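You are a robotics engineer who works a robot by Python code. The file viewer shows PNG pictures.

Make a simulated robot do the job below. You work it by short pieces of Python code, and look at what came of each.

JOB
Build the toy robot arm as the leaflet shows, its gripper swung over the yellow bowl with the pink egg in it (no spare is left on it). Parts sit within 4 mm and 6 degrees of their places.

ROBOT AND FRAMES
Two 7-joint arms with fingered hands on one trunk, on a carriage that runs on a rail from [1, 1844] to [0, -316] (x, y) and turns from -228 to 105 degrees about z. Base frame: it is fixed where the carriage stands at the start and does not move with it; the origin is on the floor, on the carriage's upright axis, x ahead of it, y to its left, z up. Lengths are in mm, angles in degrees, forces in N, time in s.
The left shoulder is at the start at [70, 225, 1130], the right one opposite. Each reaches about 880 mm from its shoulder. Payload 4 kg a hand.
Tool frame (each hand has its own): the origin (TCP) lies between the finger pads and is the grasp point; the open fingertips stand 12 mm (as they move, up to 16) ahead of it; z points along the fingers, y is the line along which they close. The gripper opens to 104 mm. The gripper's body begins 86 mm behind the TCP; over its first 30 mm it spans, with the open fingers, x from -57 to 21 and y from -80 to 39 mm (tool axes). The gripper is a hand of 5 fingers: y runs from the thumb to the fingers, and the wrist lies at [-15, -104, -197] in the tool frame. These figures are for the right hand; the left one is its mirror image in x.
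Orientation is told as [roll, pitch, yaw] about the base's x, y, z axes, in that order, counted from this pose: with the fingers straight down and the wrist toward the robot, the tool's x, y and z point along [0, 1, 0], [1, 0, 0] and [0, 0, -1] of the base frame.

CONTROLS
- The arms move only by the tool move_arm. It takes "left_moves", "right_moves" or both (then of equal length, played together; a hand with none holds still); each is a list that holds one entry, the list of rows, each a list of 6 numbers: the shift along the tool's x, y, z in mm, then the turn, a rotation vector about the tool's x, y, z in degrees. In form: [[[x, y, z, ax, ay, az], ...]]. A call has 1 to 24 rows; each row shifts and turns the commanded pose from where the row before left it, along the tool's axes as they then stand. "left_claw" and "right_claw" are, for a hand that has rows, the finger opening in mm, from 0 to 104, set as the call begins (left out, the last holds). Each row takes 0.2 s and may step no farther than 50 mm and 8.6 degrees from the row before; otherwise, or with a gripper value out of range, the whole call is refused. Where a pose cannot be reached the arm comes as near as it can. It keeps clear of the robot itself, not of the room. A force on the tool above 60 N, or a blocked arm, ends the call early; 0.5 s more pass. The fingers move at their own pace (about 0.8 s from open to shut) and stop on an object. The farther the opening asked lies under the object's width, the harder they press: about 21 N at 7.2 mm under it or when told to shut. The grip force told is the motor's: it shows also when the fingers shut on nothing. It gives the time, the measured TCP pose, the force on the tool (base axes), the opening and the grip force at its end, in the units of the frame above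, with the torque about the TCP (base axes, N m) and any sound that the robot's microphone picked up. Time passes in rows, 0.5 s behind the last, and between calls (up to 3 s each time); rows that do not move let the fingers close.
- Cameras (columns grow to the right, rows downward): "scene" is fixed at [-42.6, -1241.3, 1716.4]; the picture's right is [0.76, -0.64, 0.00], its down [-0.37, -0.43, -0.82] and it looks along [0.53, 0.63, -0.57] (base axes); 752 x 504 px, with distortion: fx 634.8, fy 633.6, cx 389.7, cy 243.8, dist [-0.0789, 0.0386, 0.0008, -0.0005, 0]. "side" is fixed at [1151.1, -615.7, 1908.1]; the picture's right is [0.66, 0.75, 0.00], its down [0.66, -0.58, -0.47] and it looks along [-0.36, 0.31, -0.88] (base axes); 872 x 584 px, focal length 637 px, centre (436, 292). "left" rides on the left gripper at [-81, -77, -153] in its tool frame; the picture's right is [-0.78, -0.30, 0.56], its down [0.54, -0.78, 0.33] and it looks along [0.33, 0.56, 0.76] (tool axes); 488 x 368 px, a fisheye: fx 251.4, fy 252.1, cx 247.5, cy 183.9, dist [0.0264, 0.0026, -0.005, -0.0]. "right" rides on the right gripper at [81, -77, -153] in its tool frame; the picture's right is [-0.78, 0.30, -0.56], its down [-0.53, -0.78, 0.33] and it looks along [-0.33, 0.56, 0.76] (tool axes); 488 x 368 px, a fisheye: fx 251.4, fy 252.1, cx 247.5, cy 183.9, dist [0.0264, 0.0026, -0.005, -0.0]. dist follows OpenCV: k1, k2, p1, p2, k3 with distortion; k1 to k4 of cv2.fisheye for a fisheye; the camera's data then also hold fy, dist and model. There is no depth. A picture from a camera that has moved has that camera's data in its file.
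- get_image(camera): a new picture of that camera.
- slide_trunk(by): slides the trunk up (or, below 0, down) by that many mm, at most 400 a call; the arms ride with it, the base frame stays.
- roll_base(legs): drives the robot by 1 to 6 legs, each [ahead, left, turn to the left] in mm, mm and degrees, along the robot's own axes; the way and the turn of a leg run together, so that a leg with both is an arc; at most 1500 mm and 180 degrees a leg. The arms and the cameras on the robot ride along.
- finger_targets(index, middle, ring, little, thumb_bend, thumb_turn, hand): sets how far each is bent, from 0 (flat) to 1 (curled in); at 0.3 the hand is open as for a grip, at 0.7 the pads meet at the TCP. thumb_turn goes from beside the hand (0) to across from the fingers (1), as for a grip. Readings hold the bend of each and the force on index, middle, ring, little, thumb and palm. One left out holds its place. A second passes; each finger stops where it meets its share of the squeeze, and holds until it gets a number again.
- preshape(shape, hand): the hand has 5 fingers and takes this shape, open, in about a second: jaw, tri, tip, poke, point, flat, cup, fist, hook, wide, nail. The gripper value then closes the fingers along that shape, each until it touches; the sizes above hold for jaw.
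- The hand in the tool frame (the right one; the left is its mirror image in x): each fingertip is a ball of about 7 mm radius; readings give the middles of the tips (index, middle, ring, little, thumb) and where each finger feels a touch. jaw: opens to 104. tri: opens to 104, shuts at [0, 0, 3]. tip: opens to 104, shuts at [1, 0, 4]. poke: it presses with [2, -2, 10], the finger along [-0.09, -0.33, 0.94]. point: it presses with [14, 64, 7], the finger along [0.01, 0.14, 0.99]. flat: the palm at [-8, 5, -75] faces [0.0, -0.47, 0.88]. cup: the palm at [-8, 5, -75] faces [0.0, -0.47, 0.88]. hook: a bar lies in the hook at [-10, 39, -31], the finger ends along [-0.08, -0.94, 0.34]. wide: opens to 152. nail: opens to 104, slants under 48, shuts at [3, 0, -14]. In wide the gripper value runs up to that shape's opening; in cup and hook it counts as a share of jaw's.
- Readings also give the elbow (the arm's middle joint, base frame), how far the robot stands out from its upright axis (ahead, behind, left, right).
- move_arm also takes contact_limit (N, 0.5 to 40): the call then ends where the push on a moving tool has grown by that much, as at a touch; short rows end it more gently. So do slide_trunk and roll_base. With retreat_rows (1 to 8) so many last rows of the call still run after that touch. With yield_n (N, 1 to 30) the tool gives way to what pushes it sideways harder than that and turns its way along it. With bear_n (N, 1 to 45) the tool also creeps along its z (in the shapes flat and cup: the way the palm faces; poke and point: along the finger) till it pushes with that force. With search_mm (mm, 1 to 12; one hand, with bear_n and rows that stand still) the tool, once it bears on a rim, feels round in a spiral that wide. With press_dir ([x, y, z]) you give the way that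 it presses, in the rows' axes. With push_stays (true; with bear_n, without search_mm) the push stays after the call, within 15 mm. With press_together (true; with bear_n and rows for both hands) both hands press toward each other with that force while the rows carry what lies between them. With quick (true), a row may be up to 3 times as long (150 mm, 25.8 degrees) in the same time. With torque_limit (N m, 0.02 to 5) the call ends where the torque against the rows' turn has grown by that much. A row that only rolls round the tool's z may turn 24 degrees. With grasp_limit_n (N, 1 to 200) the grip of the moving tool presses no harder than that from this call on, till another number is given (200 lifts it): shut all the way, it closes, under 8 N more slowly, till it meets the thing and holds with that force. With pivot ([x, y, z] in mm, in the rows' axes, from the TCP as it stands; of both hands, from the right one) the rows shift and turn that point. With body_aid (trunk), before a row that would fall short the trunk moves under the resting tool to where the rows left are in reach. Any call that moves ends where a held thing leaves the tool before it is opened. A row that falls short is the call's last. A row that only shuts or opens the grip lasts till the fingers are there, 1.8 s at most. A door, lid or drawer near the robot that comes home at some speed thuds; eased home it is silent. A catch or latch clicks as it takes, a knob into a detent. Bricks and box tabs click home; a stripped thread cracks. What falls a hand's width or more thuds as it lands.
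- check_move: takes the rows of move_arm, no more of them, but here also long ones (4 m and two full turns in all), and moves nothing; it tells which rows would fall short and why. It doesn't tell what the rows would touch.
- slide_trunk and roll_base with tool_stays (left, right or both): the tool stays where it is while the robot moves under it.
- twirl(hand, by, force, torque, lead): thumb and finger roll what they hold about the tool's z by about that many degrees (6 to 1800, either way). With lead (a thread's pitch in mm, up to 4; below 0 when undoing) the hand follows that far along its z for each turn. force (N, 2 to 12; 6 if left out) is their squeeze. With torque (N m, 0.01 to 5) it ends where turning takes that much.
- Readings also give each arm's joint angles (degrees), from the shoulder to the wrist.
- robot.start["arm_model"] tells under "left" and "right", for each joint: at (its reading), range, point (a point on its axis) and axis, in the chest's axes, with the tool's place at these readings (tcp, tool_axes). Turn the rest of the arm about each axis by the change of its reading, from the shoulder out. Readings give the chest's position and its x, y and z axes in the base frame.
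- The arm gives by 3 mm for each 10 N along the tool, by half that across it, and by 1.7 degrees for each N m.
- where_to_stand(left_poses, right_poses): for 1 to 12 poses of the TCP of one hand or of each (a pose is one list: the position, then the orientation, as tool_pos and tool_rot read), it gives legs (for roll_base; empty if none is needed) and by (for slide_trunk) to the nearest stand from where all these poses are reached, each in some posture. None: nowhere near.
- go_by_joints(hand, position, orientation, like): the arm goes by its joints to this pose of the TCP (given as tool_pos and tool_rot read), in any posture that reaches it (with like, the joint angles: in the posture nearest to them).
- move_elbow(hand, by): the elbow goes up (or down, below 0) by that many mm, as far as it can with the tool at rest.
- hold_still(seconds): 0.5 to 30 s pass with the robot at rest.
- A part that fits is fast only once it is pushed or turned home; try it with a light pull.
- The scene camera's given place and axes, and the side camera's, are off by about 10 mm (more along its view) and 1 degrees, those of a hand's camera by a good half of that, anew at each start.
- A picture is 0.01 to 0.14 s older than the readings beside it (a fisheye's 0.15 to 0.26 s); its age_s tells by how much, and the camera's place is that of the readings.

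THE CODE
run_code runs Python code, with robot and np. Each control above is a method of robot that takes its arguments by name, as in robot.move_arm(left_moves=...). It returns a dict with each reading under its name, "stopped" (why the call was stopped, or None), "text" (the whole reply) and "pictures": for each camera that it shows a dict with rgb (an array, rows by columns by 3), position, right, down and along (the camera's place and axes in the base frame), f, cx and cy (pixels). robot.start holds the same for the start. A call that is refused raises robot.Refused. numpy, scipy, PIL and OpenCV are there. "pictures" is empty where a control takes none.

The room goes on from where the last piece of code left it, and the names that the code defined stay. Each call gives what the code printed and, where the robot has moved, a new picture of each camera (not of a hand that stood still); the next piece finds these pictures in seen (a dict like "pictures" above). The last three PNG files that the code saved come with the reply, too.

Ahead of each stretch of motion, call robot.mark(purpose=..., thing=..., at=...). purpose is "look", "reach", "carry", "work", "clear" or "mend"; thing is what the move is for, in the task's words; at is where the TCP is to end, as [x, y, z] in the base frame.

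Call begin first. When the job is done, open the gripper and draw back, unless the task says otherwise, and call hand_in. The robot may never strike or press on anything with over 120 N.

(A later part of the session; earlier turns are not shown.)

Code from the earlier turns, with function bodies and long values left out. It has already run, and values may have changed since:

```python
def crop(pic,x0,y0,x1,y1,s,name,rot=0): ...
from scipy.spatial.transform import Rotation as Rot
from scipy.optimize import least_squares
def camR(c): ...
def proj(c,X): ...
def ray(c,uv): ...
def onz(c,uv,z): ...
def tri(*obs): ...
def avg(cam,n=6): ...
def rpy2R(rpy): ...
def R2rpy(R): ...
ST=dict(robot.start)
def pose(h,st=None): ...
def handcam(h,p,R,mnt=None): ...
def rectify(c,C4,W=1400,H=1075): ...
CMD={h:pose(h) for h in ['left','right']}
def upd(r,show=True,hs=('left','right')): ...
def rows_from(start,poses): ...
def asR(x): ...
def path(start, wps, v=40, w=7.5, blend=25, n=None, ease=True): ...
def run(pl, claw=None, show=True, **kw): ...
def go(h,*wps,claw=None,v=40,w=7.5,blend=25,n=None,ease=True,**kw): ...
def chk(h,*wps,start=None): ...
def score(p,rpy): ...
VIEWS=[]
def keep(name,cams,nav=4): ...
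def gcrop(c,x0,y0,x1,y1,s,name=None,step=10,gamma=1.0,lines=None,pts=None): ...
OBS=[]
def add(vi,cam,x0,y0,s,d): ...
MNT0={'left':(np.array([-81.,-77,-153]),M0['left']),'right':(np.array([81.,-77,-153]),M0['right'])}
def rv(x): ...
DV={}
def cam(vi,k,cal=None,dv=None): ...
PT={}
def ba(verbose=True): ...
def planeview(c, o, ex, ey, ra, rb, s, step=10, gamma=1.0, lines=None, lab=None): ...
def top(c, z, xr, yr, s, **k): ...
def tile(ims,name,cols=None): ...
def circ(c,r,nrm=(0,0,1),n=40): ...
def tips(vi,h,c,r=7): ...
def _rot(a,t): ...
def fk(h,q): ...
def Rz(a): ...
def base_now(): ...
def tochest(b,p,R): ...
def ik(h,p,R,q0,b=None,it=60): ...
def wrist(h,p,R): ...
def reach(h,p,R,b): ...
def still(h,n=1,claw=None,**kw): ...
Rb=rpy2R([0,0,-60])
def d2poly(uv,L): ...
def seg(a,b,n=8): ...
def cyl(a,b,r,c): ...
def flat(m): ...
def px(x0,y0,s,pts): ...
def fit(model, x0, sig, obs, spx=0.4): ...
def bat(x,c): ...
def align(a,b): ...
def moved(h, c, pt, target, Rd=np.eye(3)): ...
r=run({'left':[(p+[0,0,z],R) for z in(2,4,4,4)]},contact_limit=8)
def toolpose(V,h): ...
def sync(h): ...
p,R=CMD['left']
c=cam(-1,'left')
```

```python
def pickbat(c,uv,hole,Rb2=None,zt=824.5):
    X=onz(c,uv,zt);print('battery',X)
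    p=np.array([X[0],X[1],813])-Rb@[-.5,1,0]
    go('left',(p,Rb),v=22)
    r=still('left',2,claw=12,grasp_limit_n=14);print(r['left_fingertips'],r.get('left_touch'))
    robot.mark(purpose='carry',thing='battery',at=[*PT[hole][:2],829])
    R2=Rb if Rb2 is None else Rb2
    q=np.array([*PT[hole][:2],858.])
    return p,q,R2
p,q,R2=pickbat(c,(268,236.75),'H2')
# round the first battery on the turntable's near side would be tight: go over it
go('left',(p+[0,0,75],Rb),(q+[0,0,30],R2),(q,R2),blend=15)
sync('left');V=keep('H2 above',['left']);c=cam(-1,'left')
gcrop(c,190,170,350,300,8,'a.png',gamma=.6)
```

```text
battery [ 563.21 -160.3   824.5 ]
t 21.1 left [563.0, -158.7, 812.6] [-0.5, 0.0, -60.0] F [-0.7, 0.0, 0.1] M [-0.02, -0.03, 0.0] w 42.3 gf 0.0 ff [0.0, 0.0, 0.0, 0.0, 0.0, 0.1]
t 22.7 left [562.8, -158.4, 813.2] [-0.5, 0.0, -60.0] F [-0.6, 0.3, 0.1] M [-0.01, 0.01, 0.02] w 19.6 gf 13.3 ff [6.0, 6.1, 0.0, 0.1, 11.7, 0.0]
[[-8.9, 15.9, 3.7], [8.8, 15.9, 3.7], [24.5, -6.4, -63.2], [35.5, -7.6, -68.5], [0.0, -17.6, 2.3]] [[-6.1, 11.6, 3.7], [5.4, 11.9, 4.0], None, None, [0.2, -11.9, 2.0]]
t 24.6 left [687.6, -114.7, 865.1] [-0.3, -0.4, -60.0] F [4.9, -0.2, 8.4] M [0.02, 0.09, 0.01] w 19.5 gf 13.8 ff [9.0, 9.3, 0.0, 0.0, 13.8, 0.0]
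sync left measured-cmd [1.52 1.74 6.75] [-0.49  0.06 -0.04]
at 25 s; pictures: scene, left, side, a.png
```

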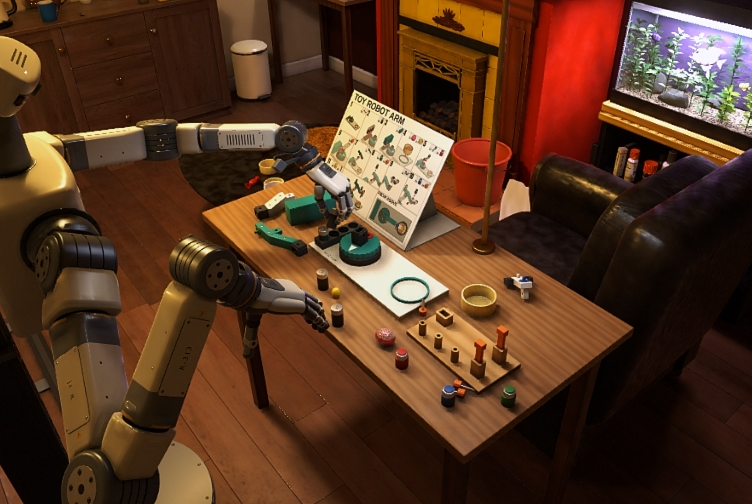

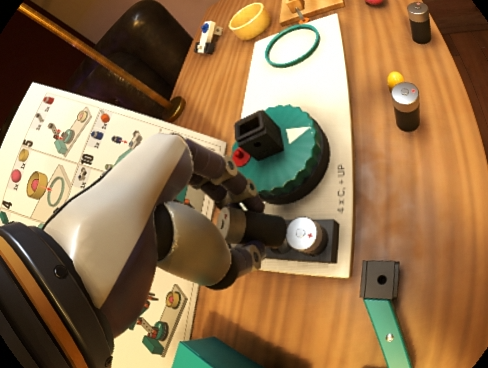

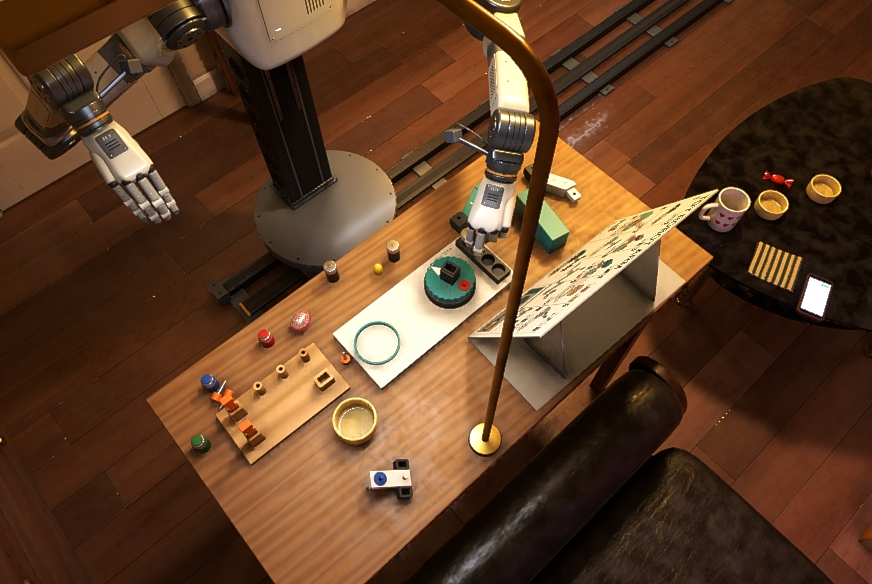

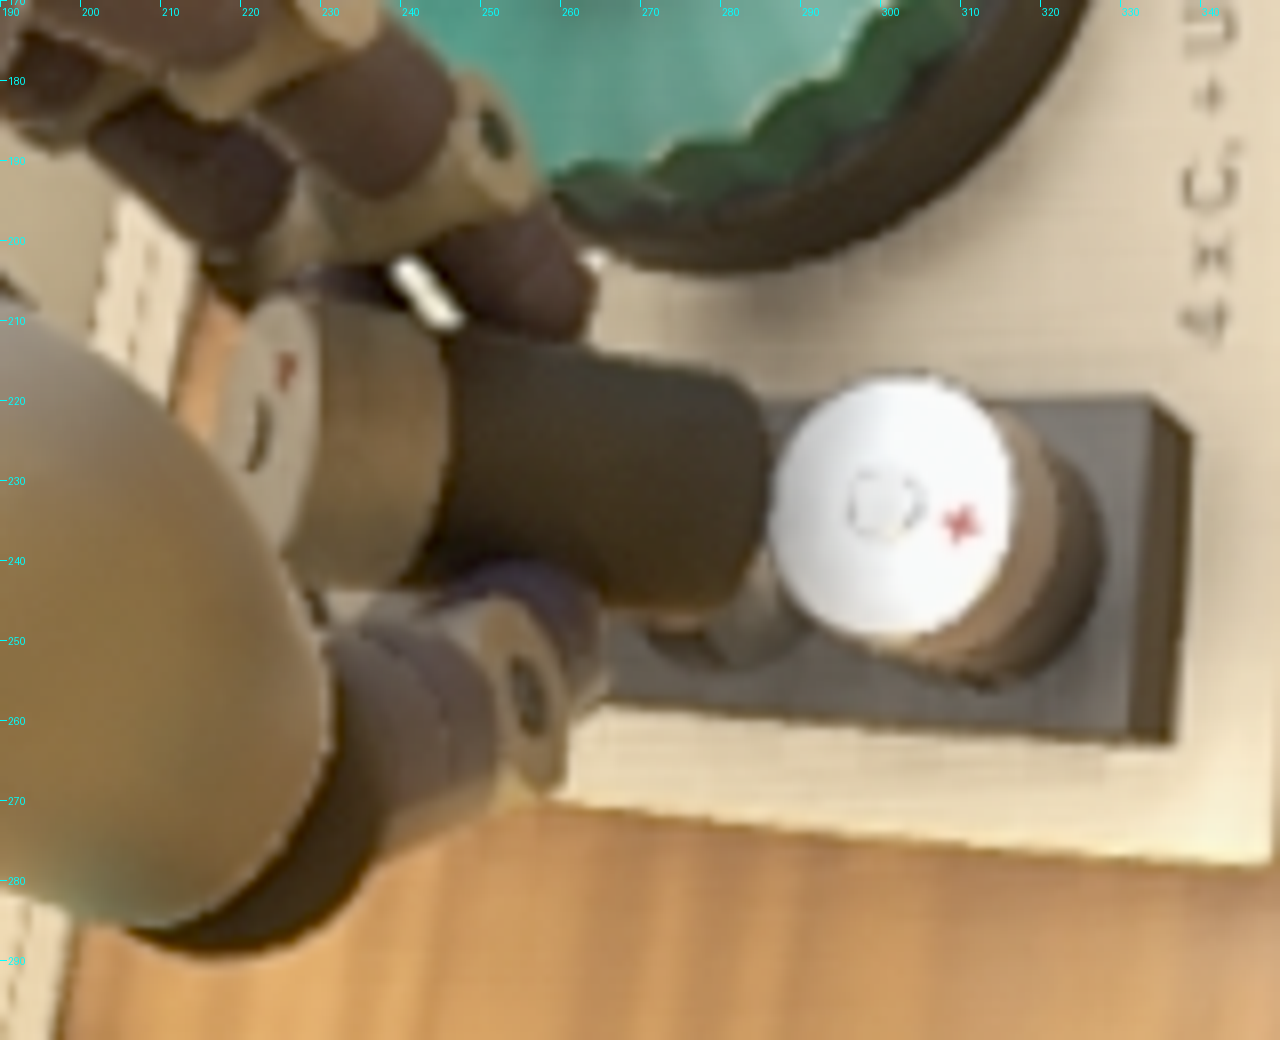

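```python
def bat(x,c):
    t=np.array(x[:3]);d=np.array([x[3],x[4],-np.sqrt(max(47.5**2-x[3]**2-x[4]**2,1))]);return cyl(t,t+d,13.1,c)
Q=lambda pts:px(190,170,8,pts)
xb=fit(bat,[*(c['tp']+[8,0,12]),-20,0],[10,10,8,15,10],[(c,'a',Q([(295,295),(318,340),(322,420),(305,510),(280,570),(225,420),(245,335)])),(c,'s',Q([(380,315),(600,352),(700,368),(350,590),(640,612)])),(c,'b',Q([(750,395),(772,470),(755,555),(715,603)]))])
d=np.array([xb[3],xb[4],-np.sqrt(47.5**2-xb[3]**2-xb[4]**2)]);print('tcp',c['tp'],'foot',xb[:3]+d,'tilt',np.degrees(np.arccos(-d[2]/47.5)))
print('tool frame top',c['tR'].T@(xb[:3]-c['tp']),'axis',c['tR'].T@d/47.5, ST['left_fingertips'],ST.get('left_touch'))
x1=fit(lambda x,c:dict(a=circ(x,13.1)),[*PT['H1'][:2],841],[3,3,3],[(c,'a',Q([(900,373),(985,405),(1016,490),(985,590),(890,636),(800,600),(772,520),(810,415)]))])
gcrop(c,190,170,350,300,8,'a.png',gamma=.6,lines=flat(bat(xb,c))+[circ(x1,13.1),circ(PT['H2'],13.7)],pts=[PT['hNL'],PT['hNR'],PT['pNL']])
```

```text
fit [ 703.2  -115.7   875.72  -22.51   -3.73] +- [0.72 0.27 0.97 0.47 0.32] rms px 0.37
tcp [ 687.5  -115.46  864.75] foot [ 680.69 -119.43  834.06] tilt 28.711654626193656
tool frame top [ 13.43   8.12 -10.98] axis [-0.45 -0.17  0.88] [[-8.9, 15.9, 3.7], [9.3, 17.3, 5.4], [24.8, -5.0, -65.8], [36.2, -5.8, -71.7], [1.9, -16.2, 2.0]] [[-6.8, 12.8, 4.8], [7.2, 14.2, 3.1], None, None, [2.2, -11.7, 3.0]]
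fit [ 657.44 -118.2   836.85] +- [0.65 0.3  1.49] rms px 0.21
at 25 s; pictures: a.png
```

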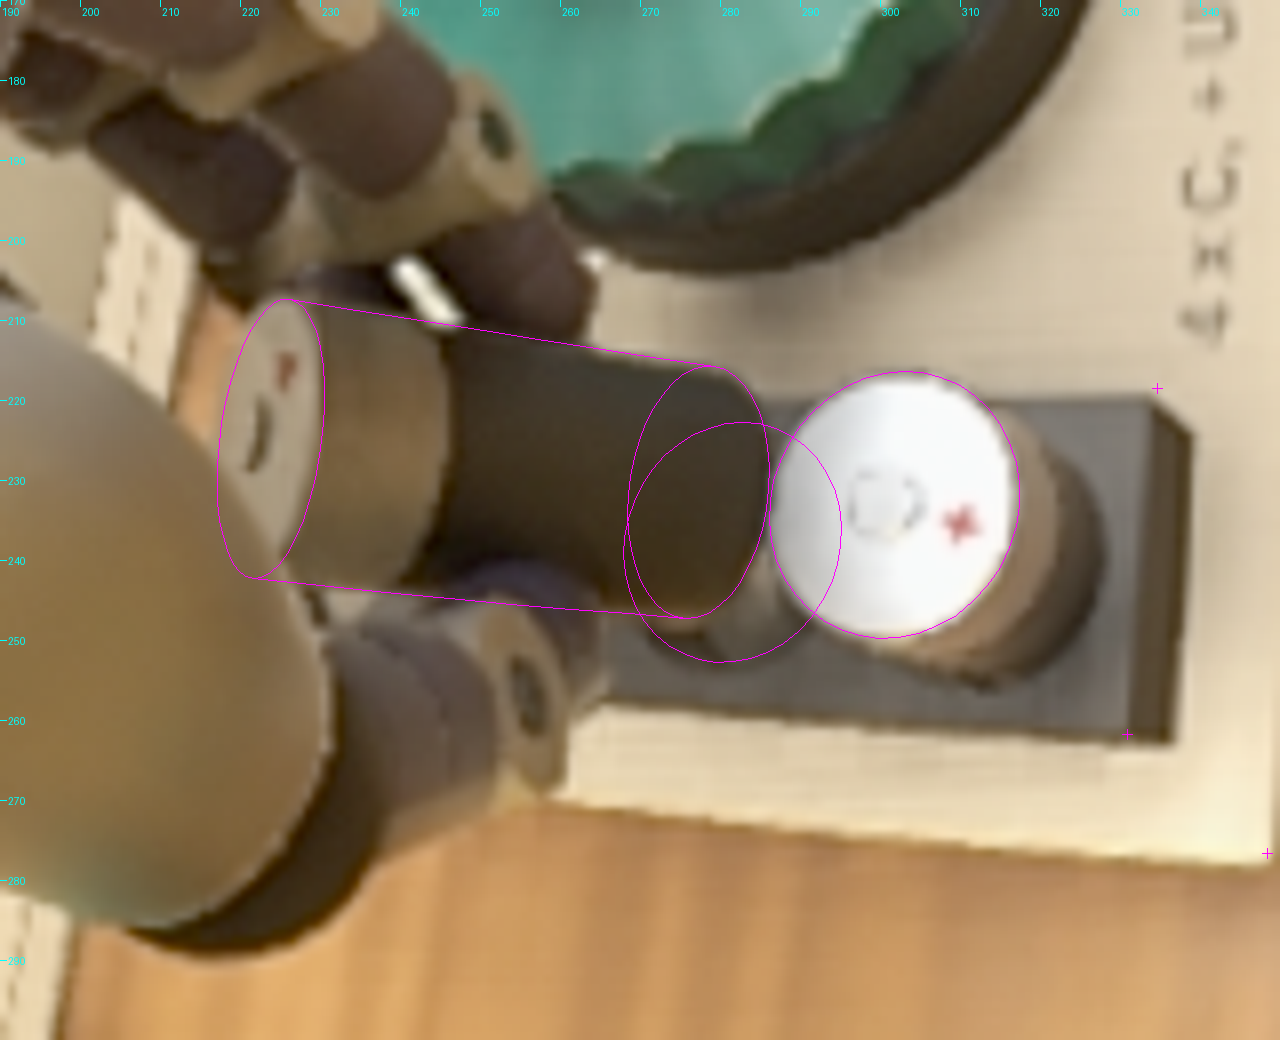

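```python
robot.mark(purpose='mend',thing='battery',at=[686,-117,845])
Rd=align(d,[0,0,-1]);foot=xb[:3]+d
p,R=CMD['left'];CMD['left']=(p-[1,0,5.5],R)   # the aim lies under the pressed hand
p1,R1=moved('left',c,foot,[687.5,-117.5,844],Rd);p1=p1+[1,0,5.5]
go('left',(p+[3,0,12],R),(p1,R1),v=15,w=6,blend=4)
sync('left');V=keep('H2 above again',['left','scene','side']);c=cam(-1,'left')
T=c['tR']@np.array([13.43,8.12,-10.98])+c['tp'];D=c['tR']@np.array([-.45,-.17,.88])*47.5
gcrop(c,190,170,350,300,8,'a.png',gamma=.6,lines=[circ(PT['H2'],13.7)],pts=[T,T+D])
```

```text
t 26.5 left [678.1, -116.5, 871.9] [27.0, -9.7, -62.7] F [-0.3, -0.5, 0.1] M [-0.03, 0.01, 0.02] w 18.5 gf 14.4 ff [7.2, 6.4, 0.0, 0.0, 12.5, 0.0]
sync left measured-cmd [-0.74 -0.36 -2.07] [ 0.39  0.14 -0.15]
at 27 s; pictures: scene, left, side, a.png
```

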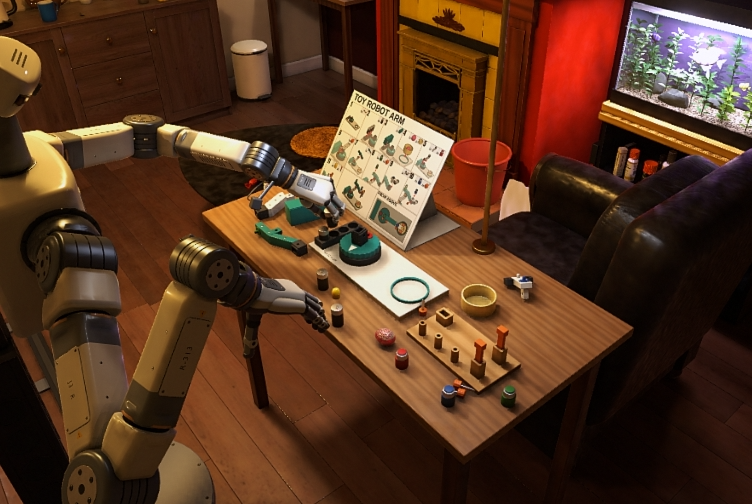

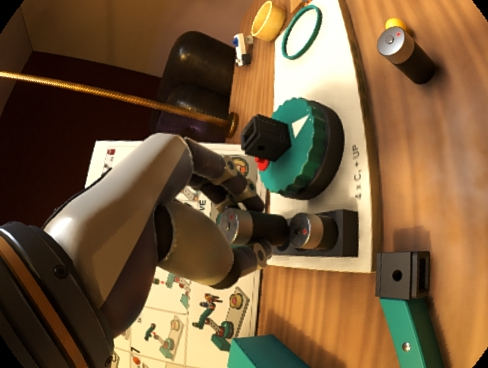

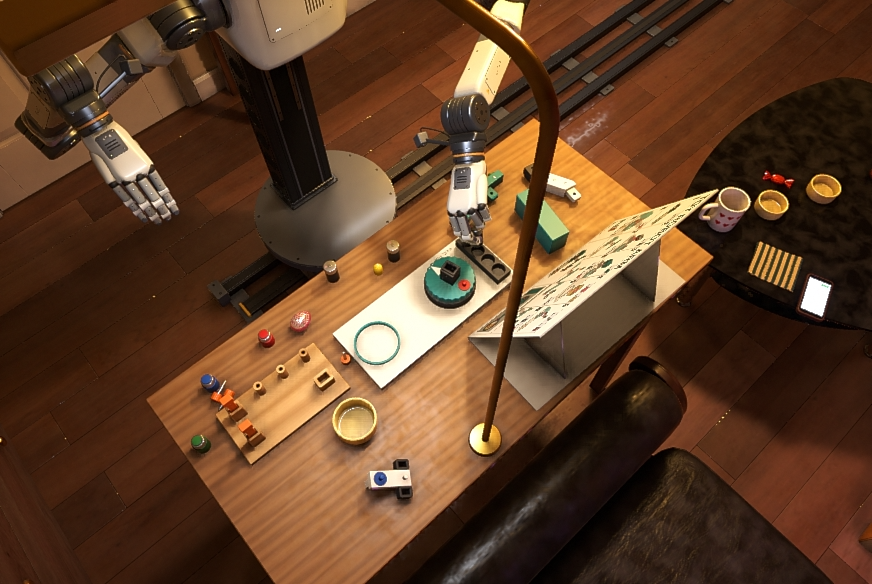

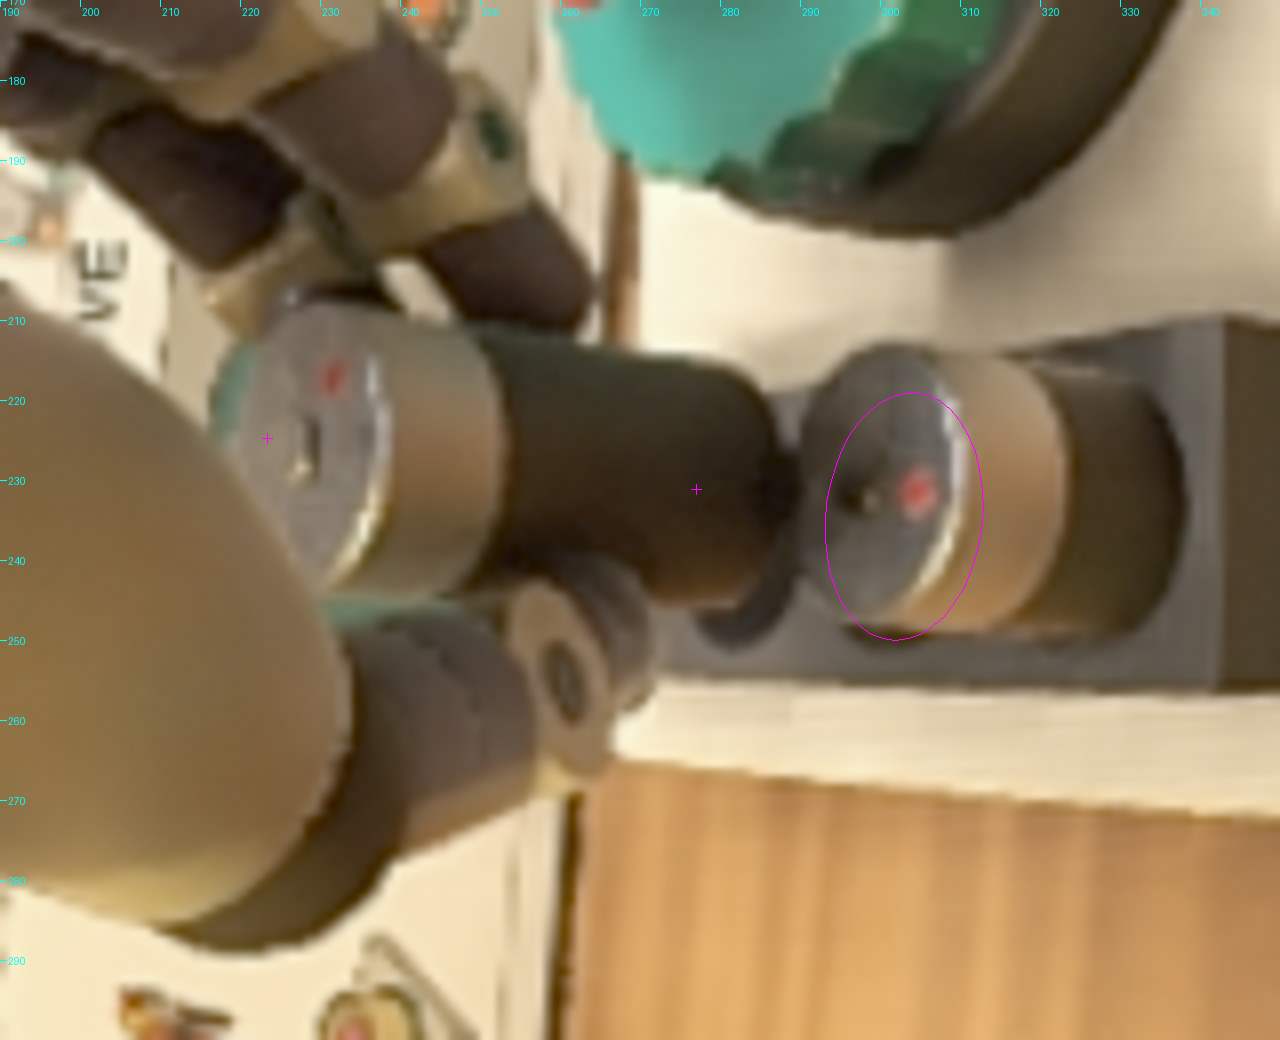

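```python
def reloc(vi,h,extra=None,sp=1.5,sr=.25):
    vi=vi%len(VIEWS);ob=[o for o in OBS if o[0]==vi and o[1]==h and o[2] in PT]
    X=np.array([PT[o[2]] for o in ob]).reshape(-1,3);uv=np.array([o[3:] for o in ob]).reshape(-1,2)
    def f(e):
        c=cam(vi,h,None,{(vi,h):e});r=[e/np.array([sp]*3+[sr]*3)]
        if len(X): r.append((proj(c,X)-uv).ravel()/.4)
        for L,q in extra or []: r.append(d2poly(np.atleast_2d(q),proj(c,L))/.4)
        return np.concatenate(r)
    s=least_squares(f,np.zeros(6),loss='soft_l1',f_scale=2);DV[(vi,h)]=s.x
    print('reloc',s.x,'res px',np.round(s.fun[6:]*.4,1));return cam(vi,h)
vi=len(VIEWS)-1
add(vi,'left',190,170,8,dict(hNR=(1223,317),hNL=(1221,690),pFL=(565,758)))
add(vi,'left',0,0,1,dict(pNL=(371,272),gS=(397.7,275.3),B3=(391,42.5),lTR=(96.5,141.5)))
c=reloc(vi,'left')
xb=fit(bat,[*(c['tp']+[6,0,18]),3,0],[10,10,8,15,10],[(c,'a',Q([(330,298),(372,335),(392,430),(378,520),(330,590),(232,440),(250,355)])),(c,'s',Q([(430,315),(620,347),(700,358),(400,597),(660,603)])),(c,'b',Q([(755,390),(778,450),(765,545),(720,597)]))])
d=np.array([xb[3],xb[4],-np.sqrt(47.5**2-xb[3]**2-xb[4]**2)]);foot=xb[:3]+d;print('tcp',c['tp'],'foot',foot,'H2',PT['H2'])
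cs,cd=cam(vi,'scene'),cam(vi,'side');ims=[gcrop(c,210,190,320,270,6,gamma=.6,lines=flat(bat(xb,c)))]
for cc in(cs,cd):
    u,v=proj(cc,foot+[0,0,10])[0];ims.append(gcrop(cc,u-22,v-24,u+22,v+24,10,gamma=.6,lines=flat(bat(xb,cc))))
tile(ims,'a.png')
```

```text
reloc [-0.84 -0.62  0.04 -0.45  0.15 -0.38] res px [ 0.1 -0.1 -0.6  1.4  6.3 -0.4 -0.   0.2 -0.4 -0.9  0.5 -0.2 -0.4  0.2]
fit [ 677.53 -117.33  888.98    9.15   -2.39] +- [1.09 0.23 0.55 0.43 0.28] rms px 0.29
tcp [ 677.29 -117.07  872.42] foot [ 686.68 -119.72  842.43] H2 [ 685.98 -117.2   814.93]
at 27 s; pictures: a.png
```

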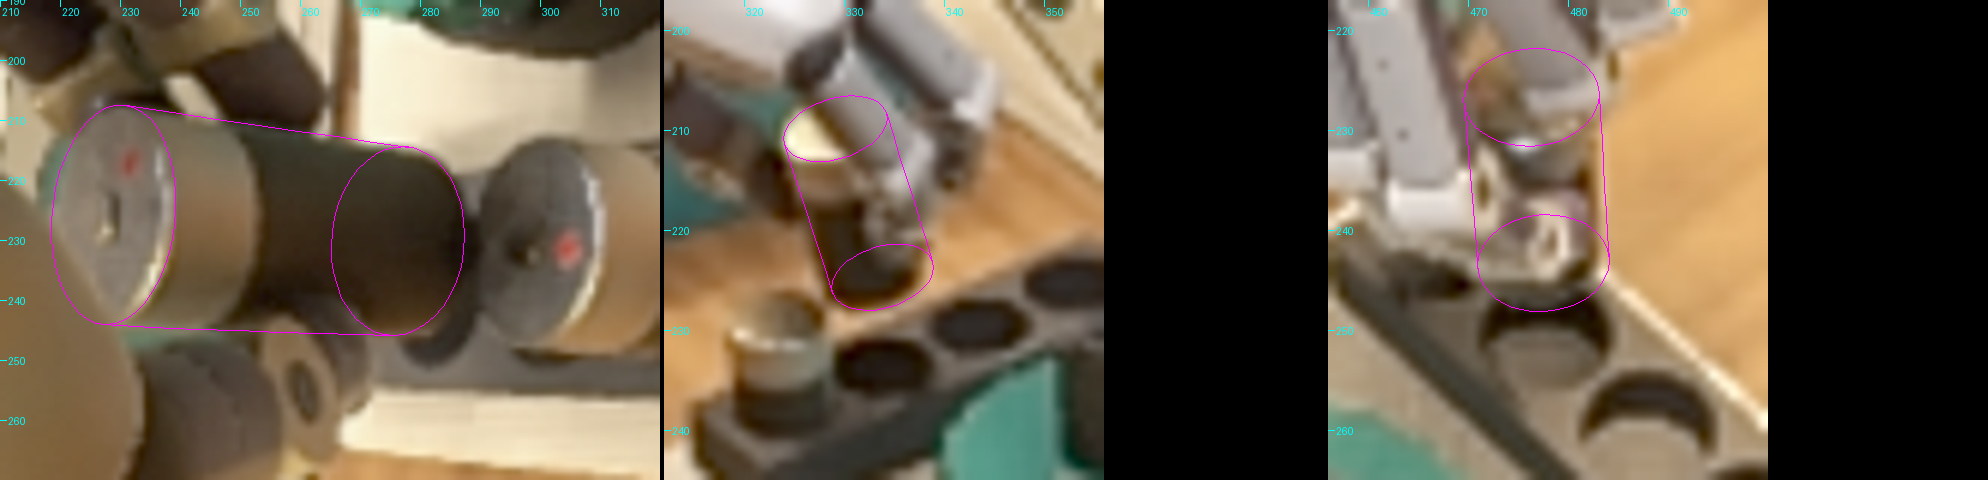

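```python
OBS[:]=[o for o in OBS if o[:3]!=(vi,'left','pFL')];c=reloc(vi,'left')
def bat(x,c):
    t=np.array(x[:3]);d=np.array([x[3],x[4],-np.sqrt(max(47.5**2-x[3]**2-x[4]**2,1))]);return cyl(t,t+d,12.85,c)
S=lambda pts:px(312,197,10,np.array(pts)-[664,0])
xb=fit(bat,xb,[10,10,8,15,10],[(c,'a',Q([(330,298),(372,335),(392,430),(378,520),(330,590),(232,440),(250,355)])),(c,'s',Q([(430,315),(620,347),(700,358),(400,597),(660,603)])),(c,'b',Q([(755,390),(778,450),(765,545),(720,597)])),(cs,'s',S([(800,190),(818,250),(828,285)])),(cs,'b',S([(850,306),(880,303),(908,288)]))])
d=np.array([xb[3],xb[4],-np.sqrt(47.5**2-xb[3]**2-xb[4]**2)]);foot=xb[:3]+d;print(foot)
robot.mark(purpose='carry',thing='battery',at=[682,-116,825])
Rd=align(d,[0,0,-1]);p1,R1=moved('left',c,foot,[*PT['H2'][:2],840],Rd)
go('left',(p1,R1),(p1-[0,0,20],R1),v=15,w=5,blend=3)
p1=CMD['left'][0]
r=run({'left':[(p1-[0,0,z],R1) for z in(5,10,15,20,24,27)]},contact_limit=4)
sync('left');V=keep('H2 in',['left']);c=cam(-1,'left')
gcrop(c,190,170,350,300,6,'a.png',gamma=.6)
```

```text
reloc [-1.41 -0.75  0.84 -0.06 -0.   -0.08] res px [ 0.3 -0.1 -0.4  1.3  0.1 -0.1 -0.5 -0.9  0.6 -0.3 -0.1  0.3]
fit [ 675.58 -117.45  890.31    9.6    -2.04] +- [0.68 0.2  0.34 0.38 0.28] rms px 0.31
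[ 685.19 -119.49  843.84]
t 27.9 left [685.9, -117.3, 850.3] [17.9, -2.0, -61.8] F [-0.1, -0.1, -0.9] M [-0.01, -0.03, 0.01] w 18.5 gf 14.0 ff [7.2, 6.3, 0.0, 0.0, 12.5, 0.0]
STOPPED: stopped in row 6 (left hand): the force on the tool changed by as much as was asked; the commanded pose now lies on the row's line, as far along as the tool got
t 29.7 left [684.7, -117.6, 829.7] [17.9, -2.0, -61.8] F [0.2, -1.2, 0.9] M [-0.03, 0.01, -0.01] w 17.8 gf 13.9 ff [8.2, 7.7, 0.1, 0.1, 13.2, 0.0]
sync left measured-cmd [-0.15 -0.31  0.61] [-0.07 -0.04  0.  ]
at 30 s; pictures: scene, left, side, a.png
```

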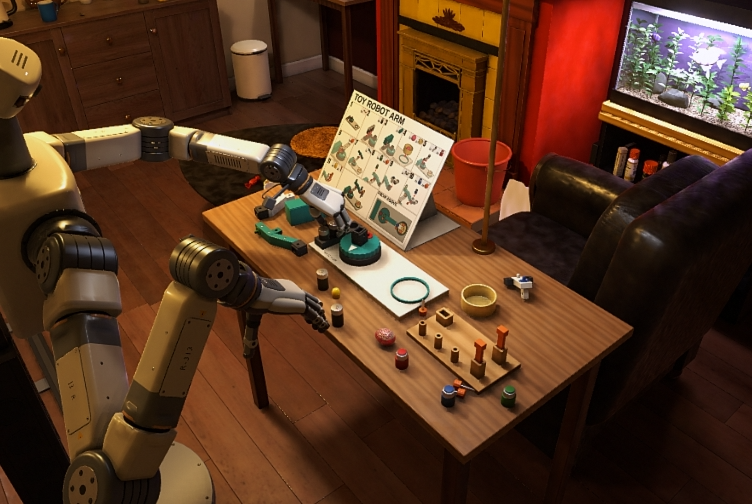

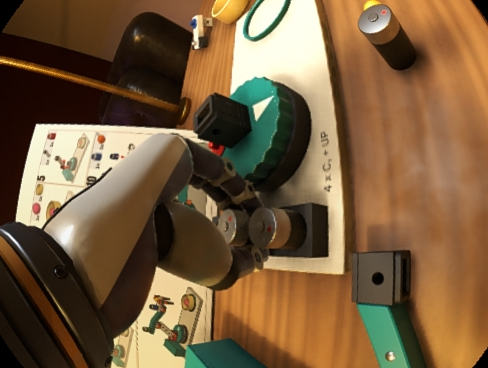

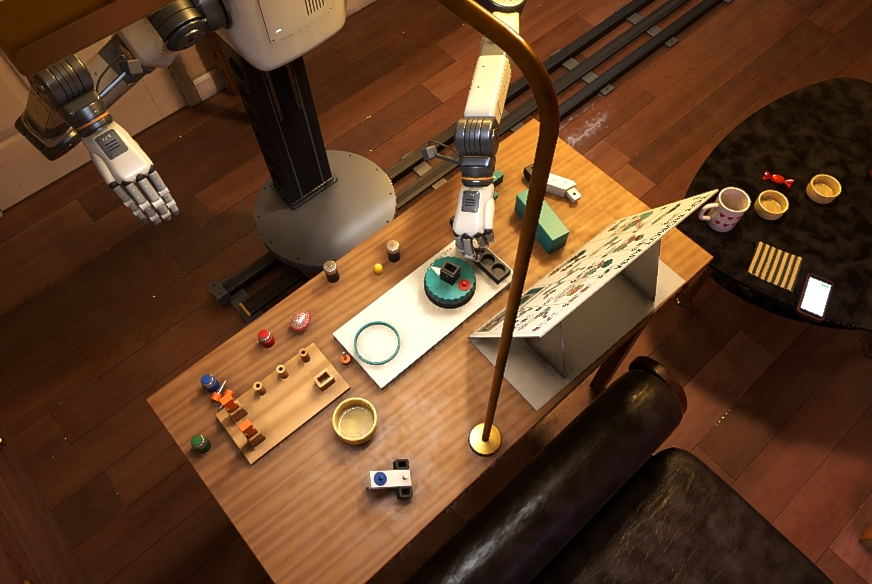

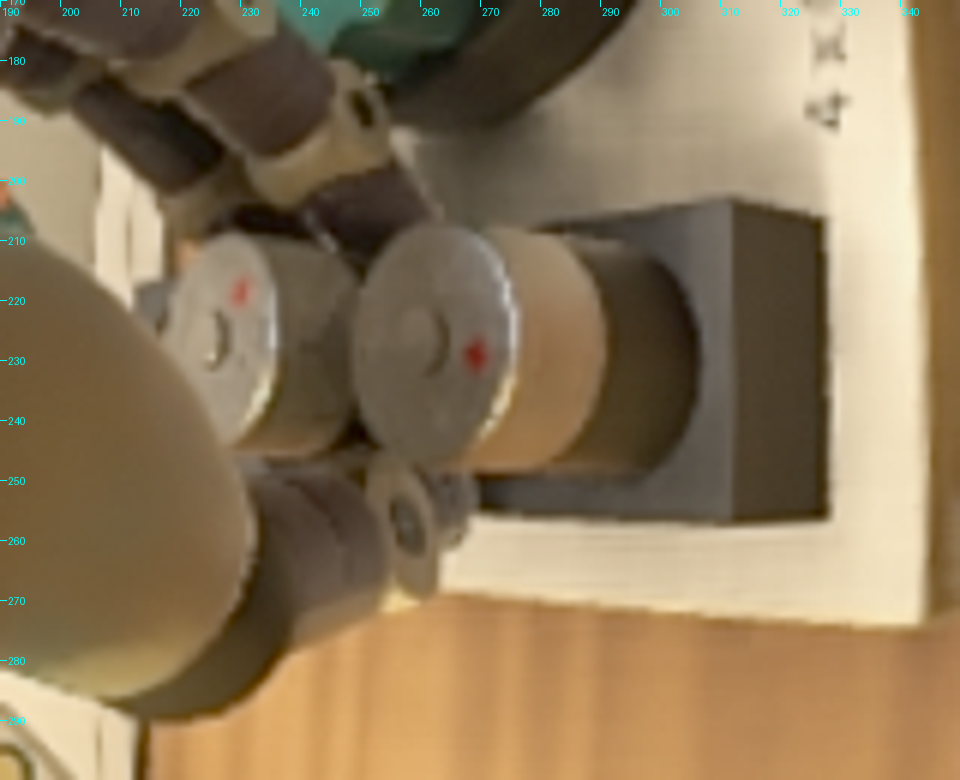

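```python
robot.mark(purpose='clear',thing='battery',at=[685,-117,880])
still('left',2,claw=42,show=False)
robot.mark(purpose='reach',thing='battery',at=[566,-242,813])
p,R=CMD['left']
go('left',(p+[0,0,55],R),([*PT['B3'][:2],885],Rb),([*PT['B3'][:2],850],Rb),blend=15,v=36)
sync('left');V=keep('B3 above',['left','scene']);c=cam(-1,'left');cs=cam(-1,'scene')
tile([gcrop(c,230,190,330,290,6,gamma=.7,lines=[circ(PT['B3'],12.85)]),gcrop(cs,305,205,365,260,10,gamma=.6,lines=[circ([*PT[k][:2],840],12.85) for k in('H1','H2')])],'a.png')
```

```text
t 33.8 left [567.8, -240.5, 852.8] [-0.3, 0.0, -60.0] F [-0.3, -0.1, -0.1] M [0.01, -0.04, 0.0] w 41.6 gf 0.1 ff [0.1, 0.0, 0.0, 0.1, 0.1, 0.0]
sync left measured-cmd [1.45 1.79 2.04] [-0.13  0.22 -0.08]
at 34 s; pictures: scene, left, side, a.png
```

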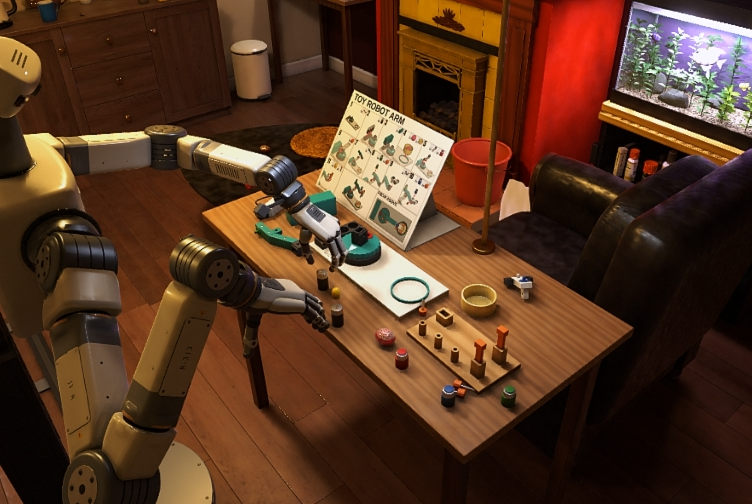

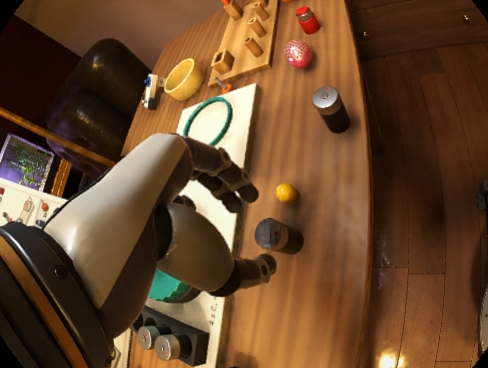

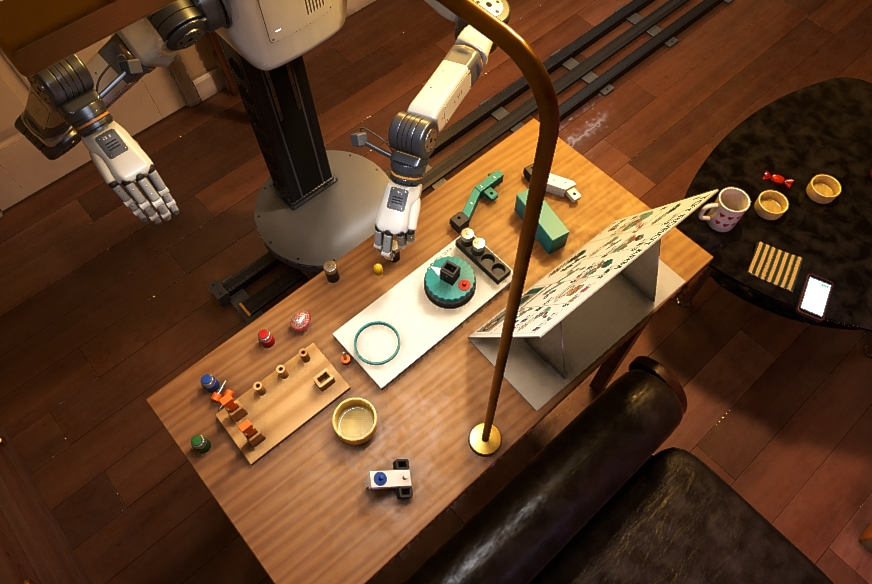

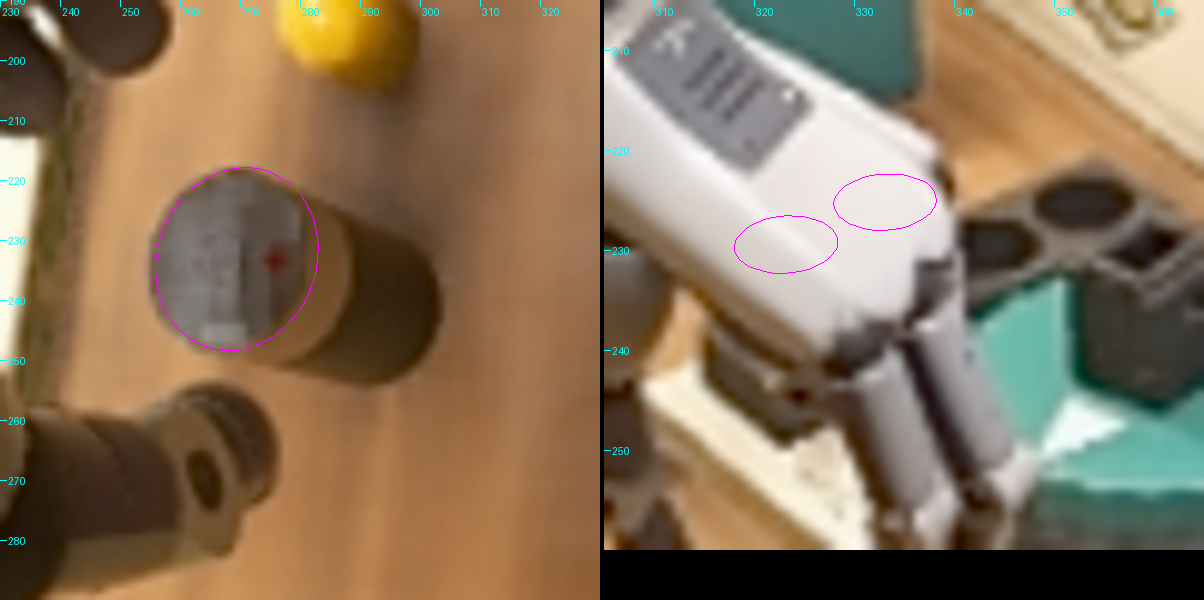

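```python
p,q,R2=pickbat(c,(268.3,233.3),'H3')
q[2]=884
go('left',(p+[0,0,90],Rb),(q+[0,0,20],R2),(q,R2),blend=12,v=32)
sync('left');V=keep('H3 above',['left','scene']);c=cam(-1,'left')
gcrop(c,205,180,385,300,7,'a.png',gamma=.6,pts=[PT['hNL'],PT['hNR'],PT['pNL']],lines=[circ(PT['H3'],13.7)])
```

```text
battery [ 567.34 -242.08  824.5 ]
t 34.8 left [567.3, -240.9, 810.7] [-0.3, -0.1, -60.2] F [0.3, -0.3, -0.3] M [0.0, -0.04, 0.02] w 41.6 gf 0.1 ff [0.0, 0.1, 0.0, 0.0, 0.1, 0.0]
t 36.2 left [567.2, -241.0, 810.7] [-0.3, 0.0, -60.2] F [0.1, -0.1, -0.2] M [0.02, 0.02, 0.0] w 21.1 gf 9.8 ff [5.0, 3.1, 0.0, 0.0, 7.8, 0.0]
[[-8.4, 18.2, 4.4], [8.7, 15.9, 2.8], [24.9, -6.9, -61.9], [36.2, -7.7, -67.2], [-0.7, -17.3, 2.8]] [[-7.5, 13.1, 4.2], [4.7, 12.4, 2.6], None, None, [-0.7, -10.6, 1.6]]
t 38.9 left [715.5, -118.2, 882.6] [0.1, -0.2, -59.7] F [0.3, 0.7, -0.7] M [-0.01, 0.0, 0.02] w 19.3 gf 14.0 ff [7.0, 4.9, 0.0, 0.1, 11.0, 0.0]
sync left measured-cmd [-0.33 -1.11 -1.01] [-0.17 -0.19  0.32]
at 39 s; pictures: scene, left, side, a.png
```

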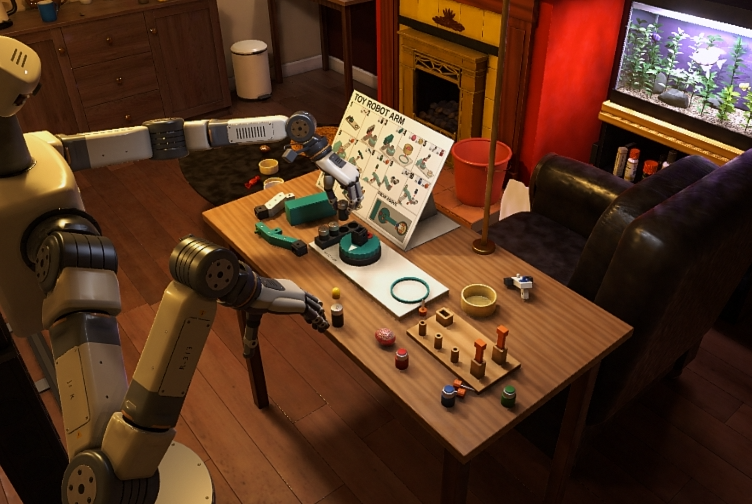

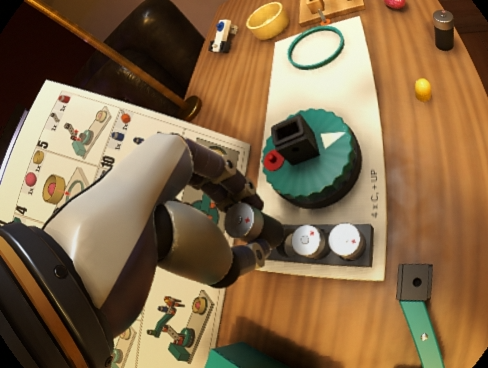

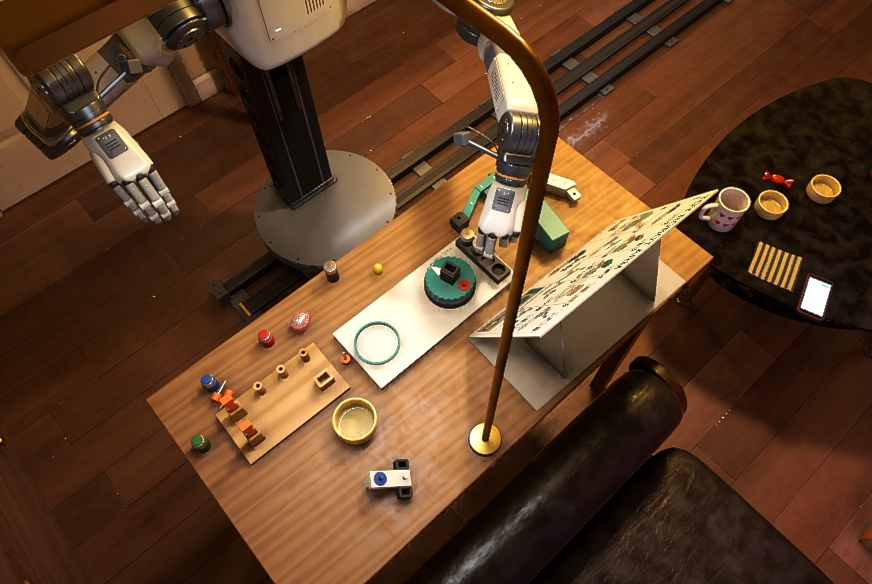

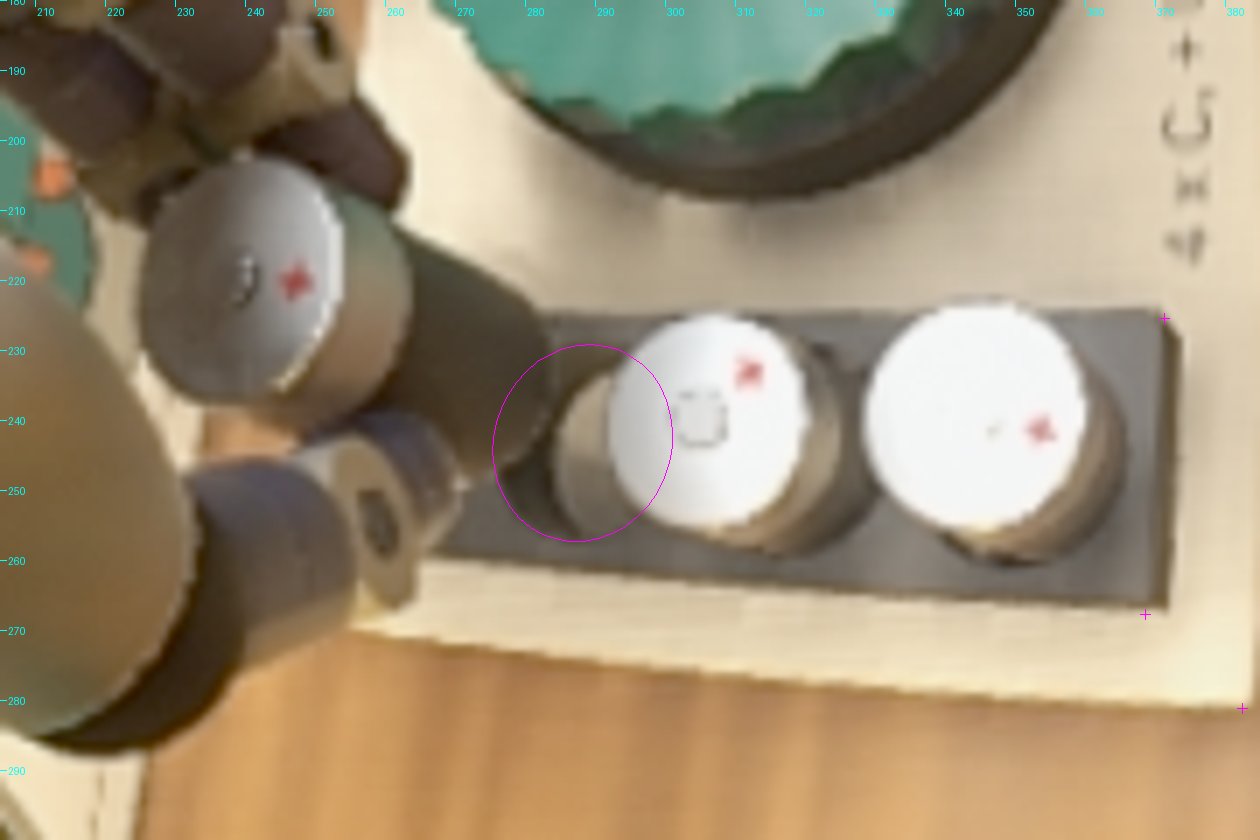

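```python
vi=len(VIEWS)-1
add(vi,'left',205,180,7,dict(hNR=(1163,311),hNL=(1149,605),pNL=(1250,708)))
add(vi,'left',0,0,1,dict(gS=(416.5,282.5),ring=(316,46.5),lTR=(47,80.5),pFR=(276,37)))
c=reloc(vi,'left')
Q=lambda pts:px(205,180,7,pts)
xb=fit(bat,[*(c['tp']+[0,0,13.5]),0,0],[5,5,1.5,8,8],[(c,'a',Q([(255,157),(315,185),(344,255),(330,340),(280,393),(215,404),(160,380),(138,305),(160,225)])),(c,'s',Q([(415,228),(490,272),(260,420)])),(c,'b',Q([(535,310),(553,365),(535,435),(495,468)]))])
d=np.array([xb[3],xb[4],-np.sqrt(47.5**2-xb[3]**2-xb[4]**2)]);foot=xb[:3]+d;print('tcp',c['tp'],'foot',foot,PT['H3'])
def putbat(c,foot,d,hole):
    Rd=align(d,[0,0,-1]);p1,R1=moved('left',c,foot,[*PT[hole][:2],844],Rd)
    go('left',(p1,R1),(p1-[0,0,24],R1),v=15,w=5,blend=3)
    p1=CMD['left'][0]
    r=run({'left':[(p1-[0,0,z],R1) for z in(5,10,15,20,25,28)]},contact_limit=4)
    sync('left');return r
r=putbat(c,foot,d,'H3')
V=keep('H3 in',['left'],2);c=cam(-1,'left')
gcrop(c,205,180,385,300,5,'a.png',gamma=.6)
```

```text
reloc [ 0.1   0.87 -0.71 -0.   -0.5   0.22] res px [ 0.9  0.1  0.   0.6 -0.4 -0.5 -0.3 -0.4  0.  -0.5 -0.5 -0.1  0.3  5.1]
fit [ 716.04 -120.84  895.38    1.45    1.06] +- [0.64 0.21 0.82 0.37 0.32] rms px 0.36
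tcp [ 715.93 -117.35  882.28] foot [ 717.5  -119.79  847.91] [ 716.16 -117.12  814.9 ]
t 39.9 left [713.3, -114.1, 854.6] [-2.0, -0.4, -59.7] F [0.0, 0.2, -1.0] M [0.0, 0.01, -0.03] w 20.0 gf 14.3 ff [7.9, 4.8, 0.0, 0.0, 11.8, 0.0]
STOPPED: stopped in row 4 (left hand): the force on the tool changed by as much as was asked; the commanded pose now lies on the row's line, as far along as the tool got
t 41.2 left [715.1, -114.8, 844.9] [-2.0, -0.4, -59.7] F [1.1, 0.0, 0.9] M [0.02, 0.01, 0.0] w 20.6 gf 14.5 ff [8.6, 5.2, 0.0, 0.0, 12.1, 0.0]
sync left measured-cmd [-0.23 -0.67  0.89] [-0.   -0.05  0.01]
at 41 s; pictures: scene, left, side, a.png
```

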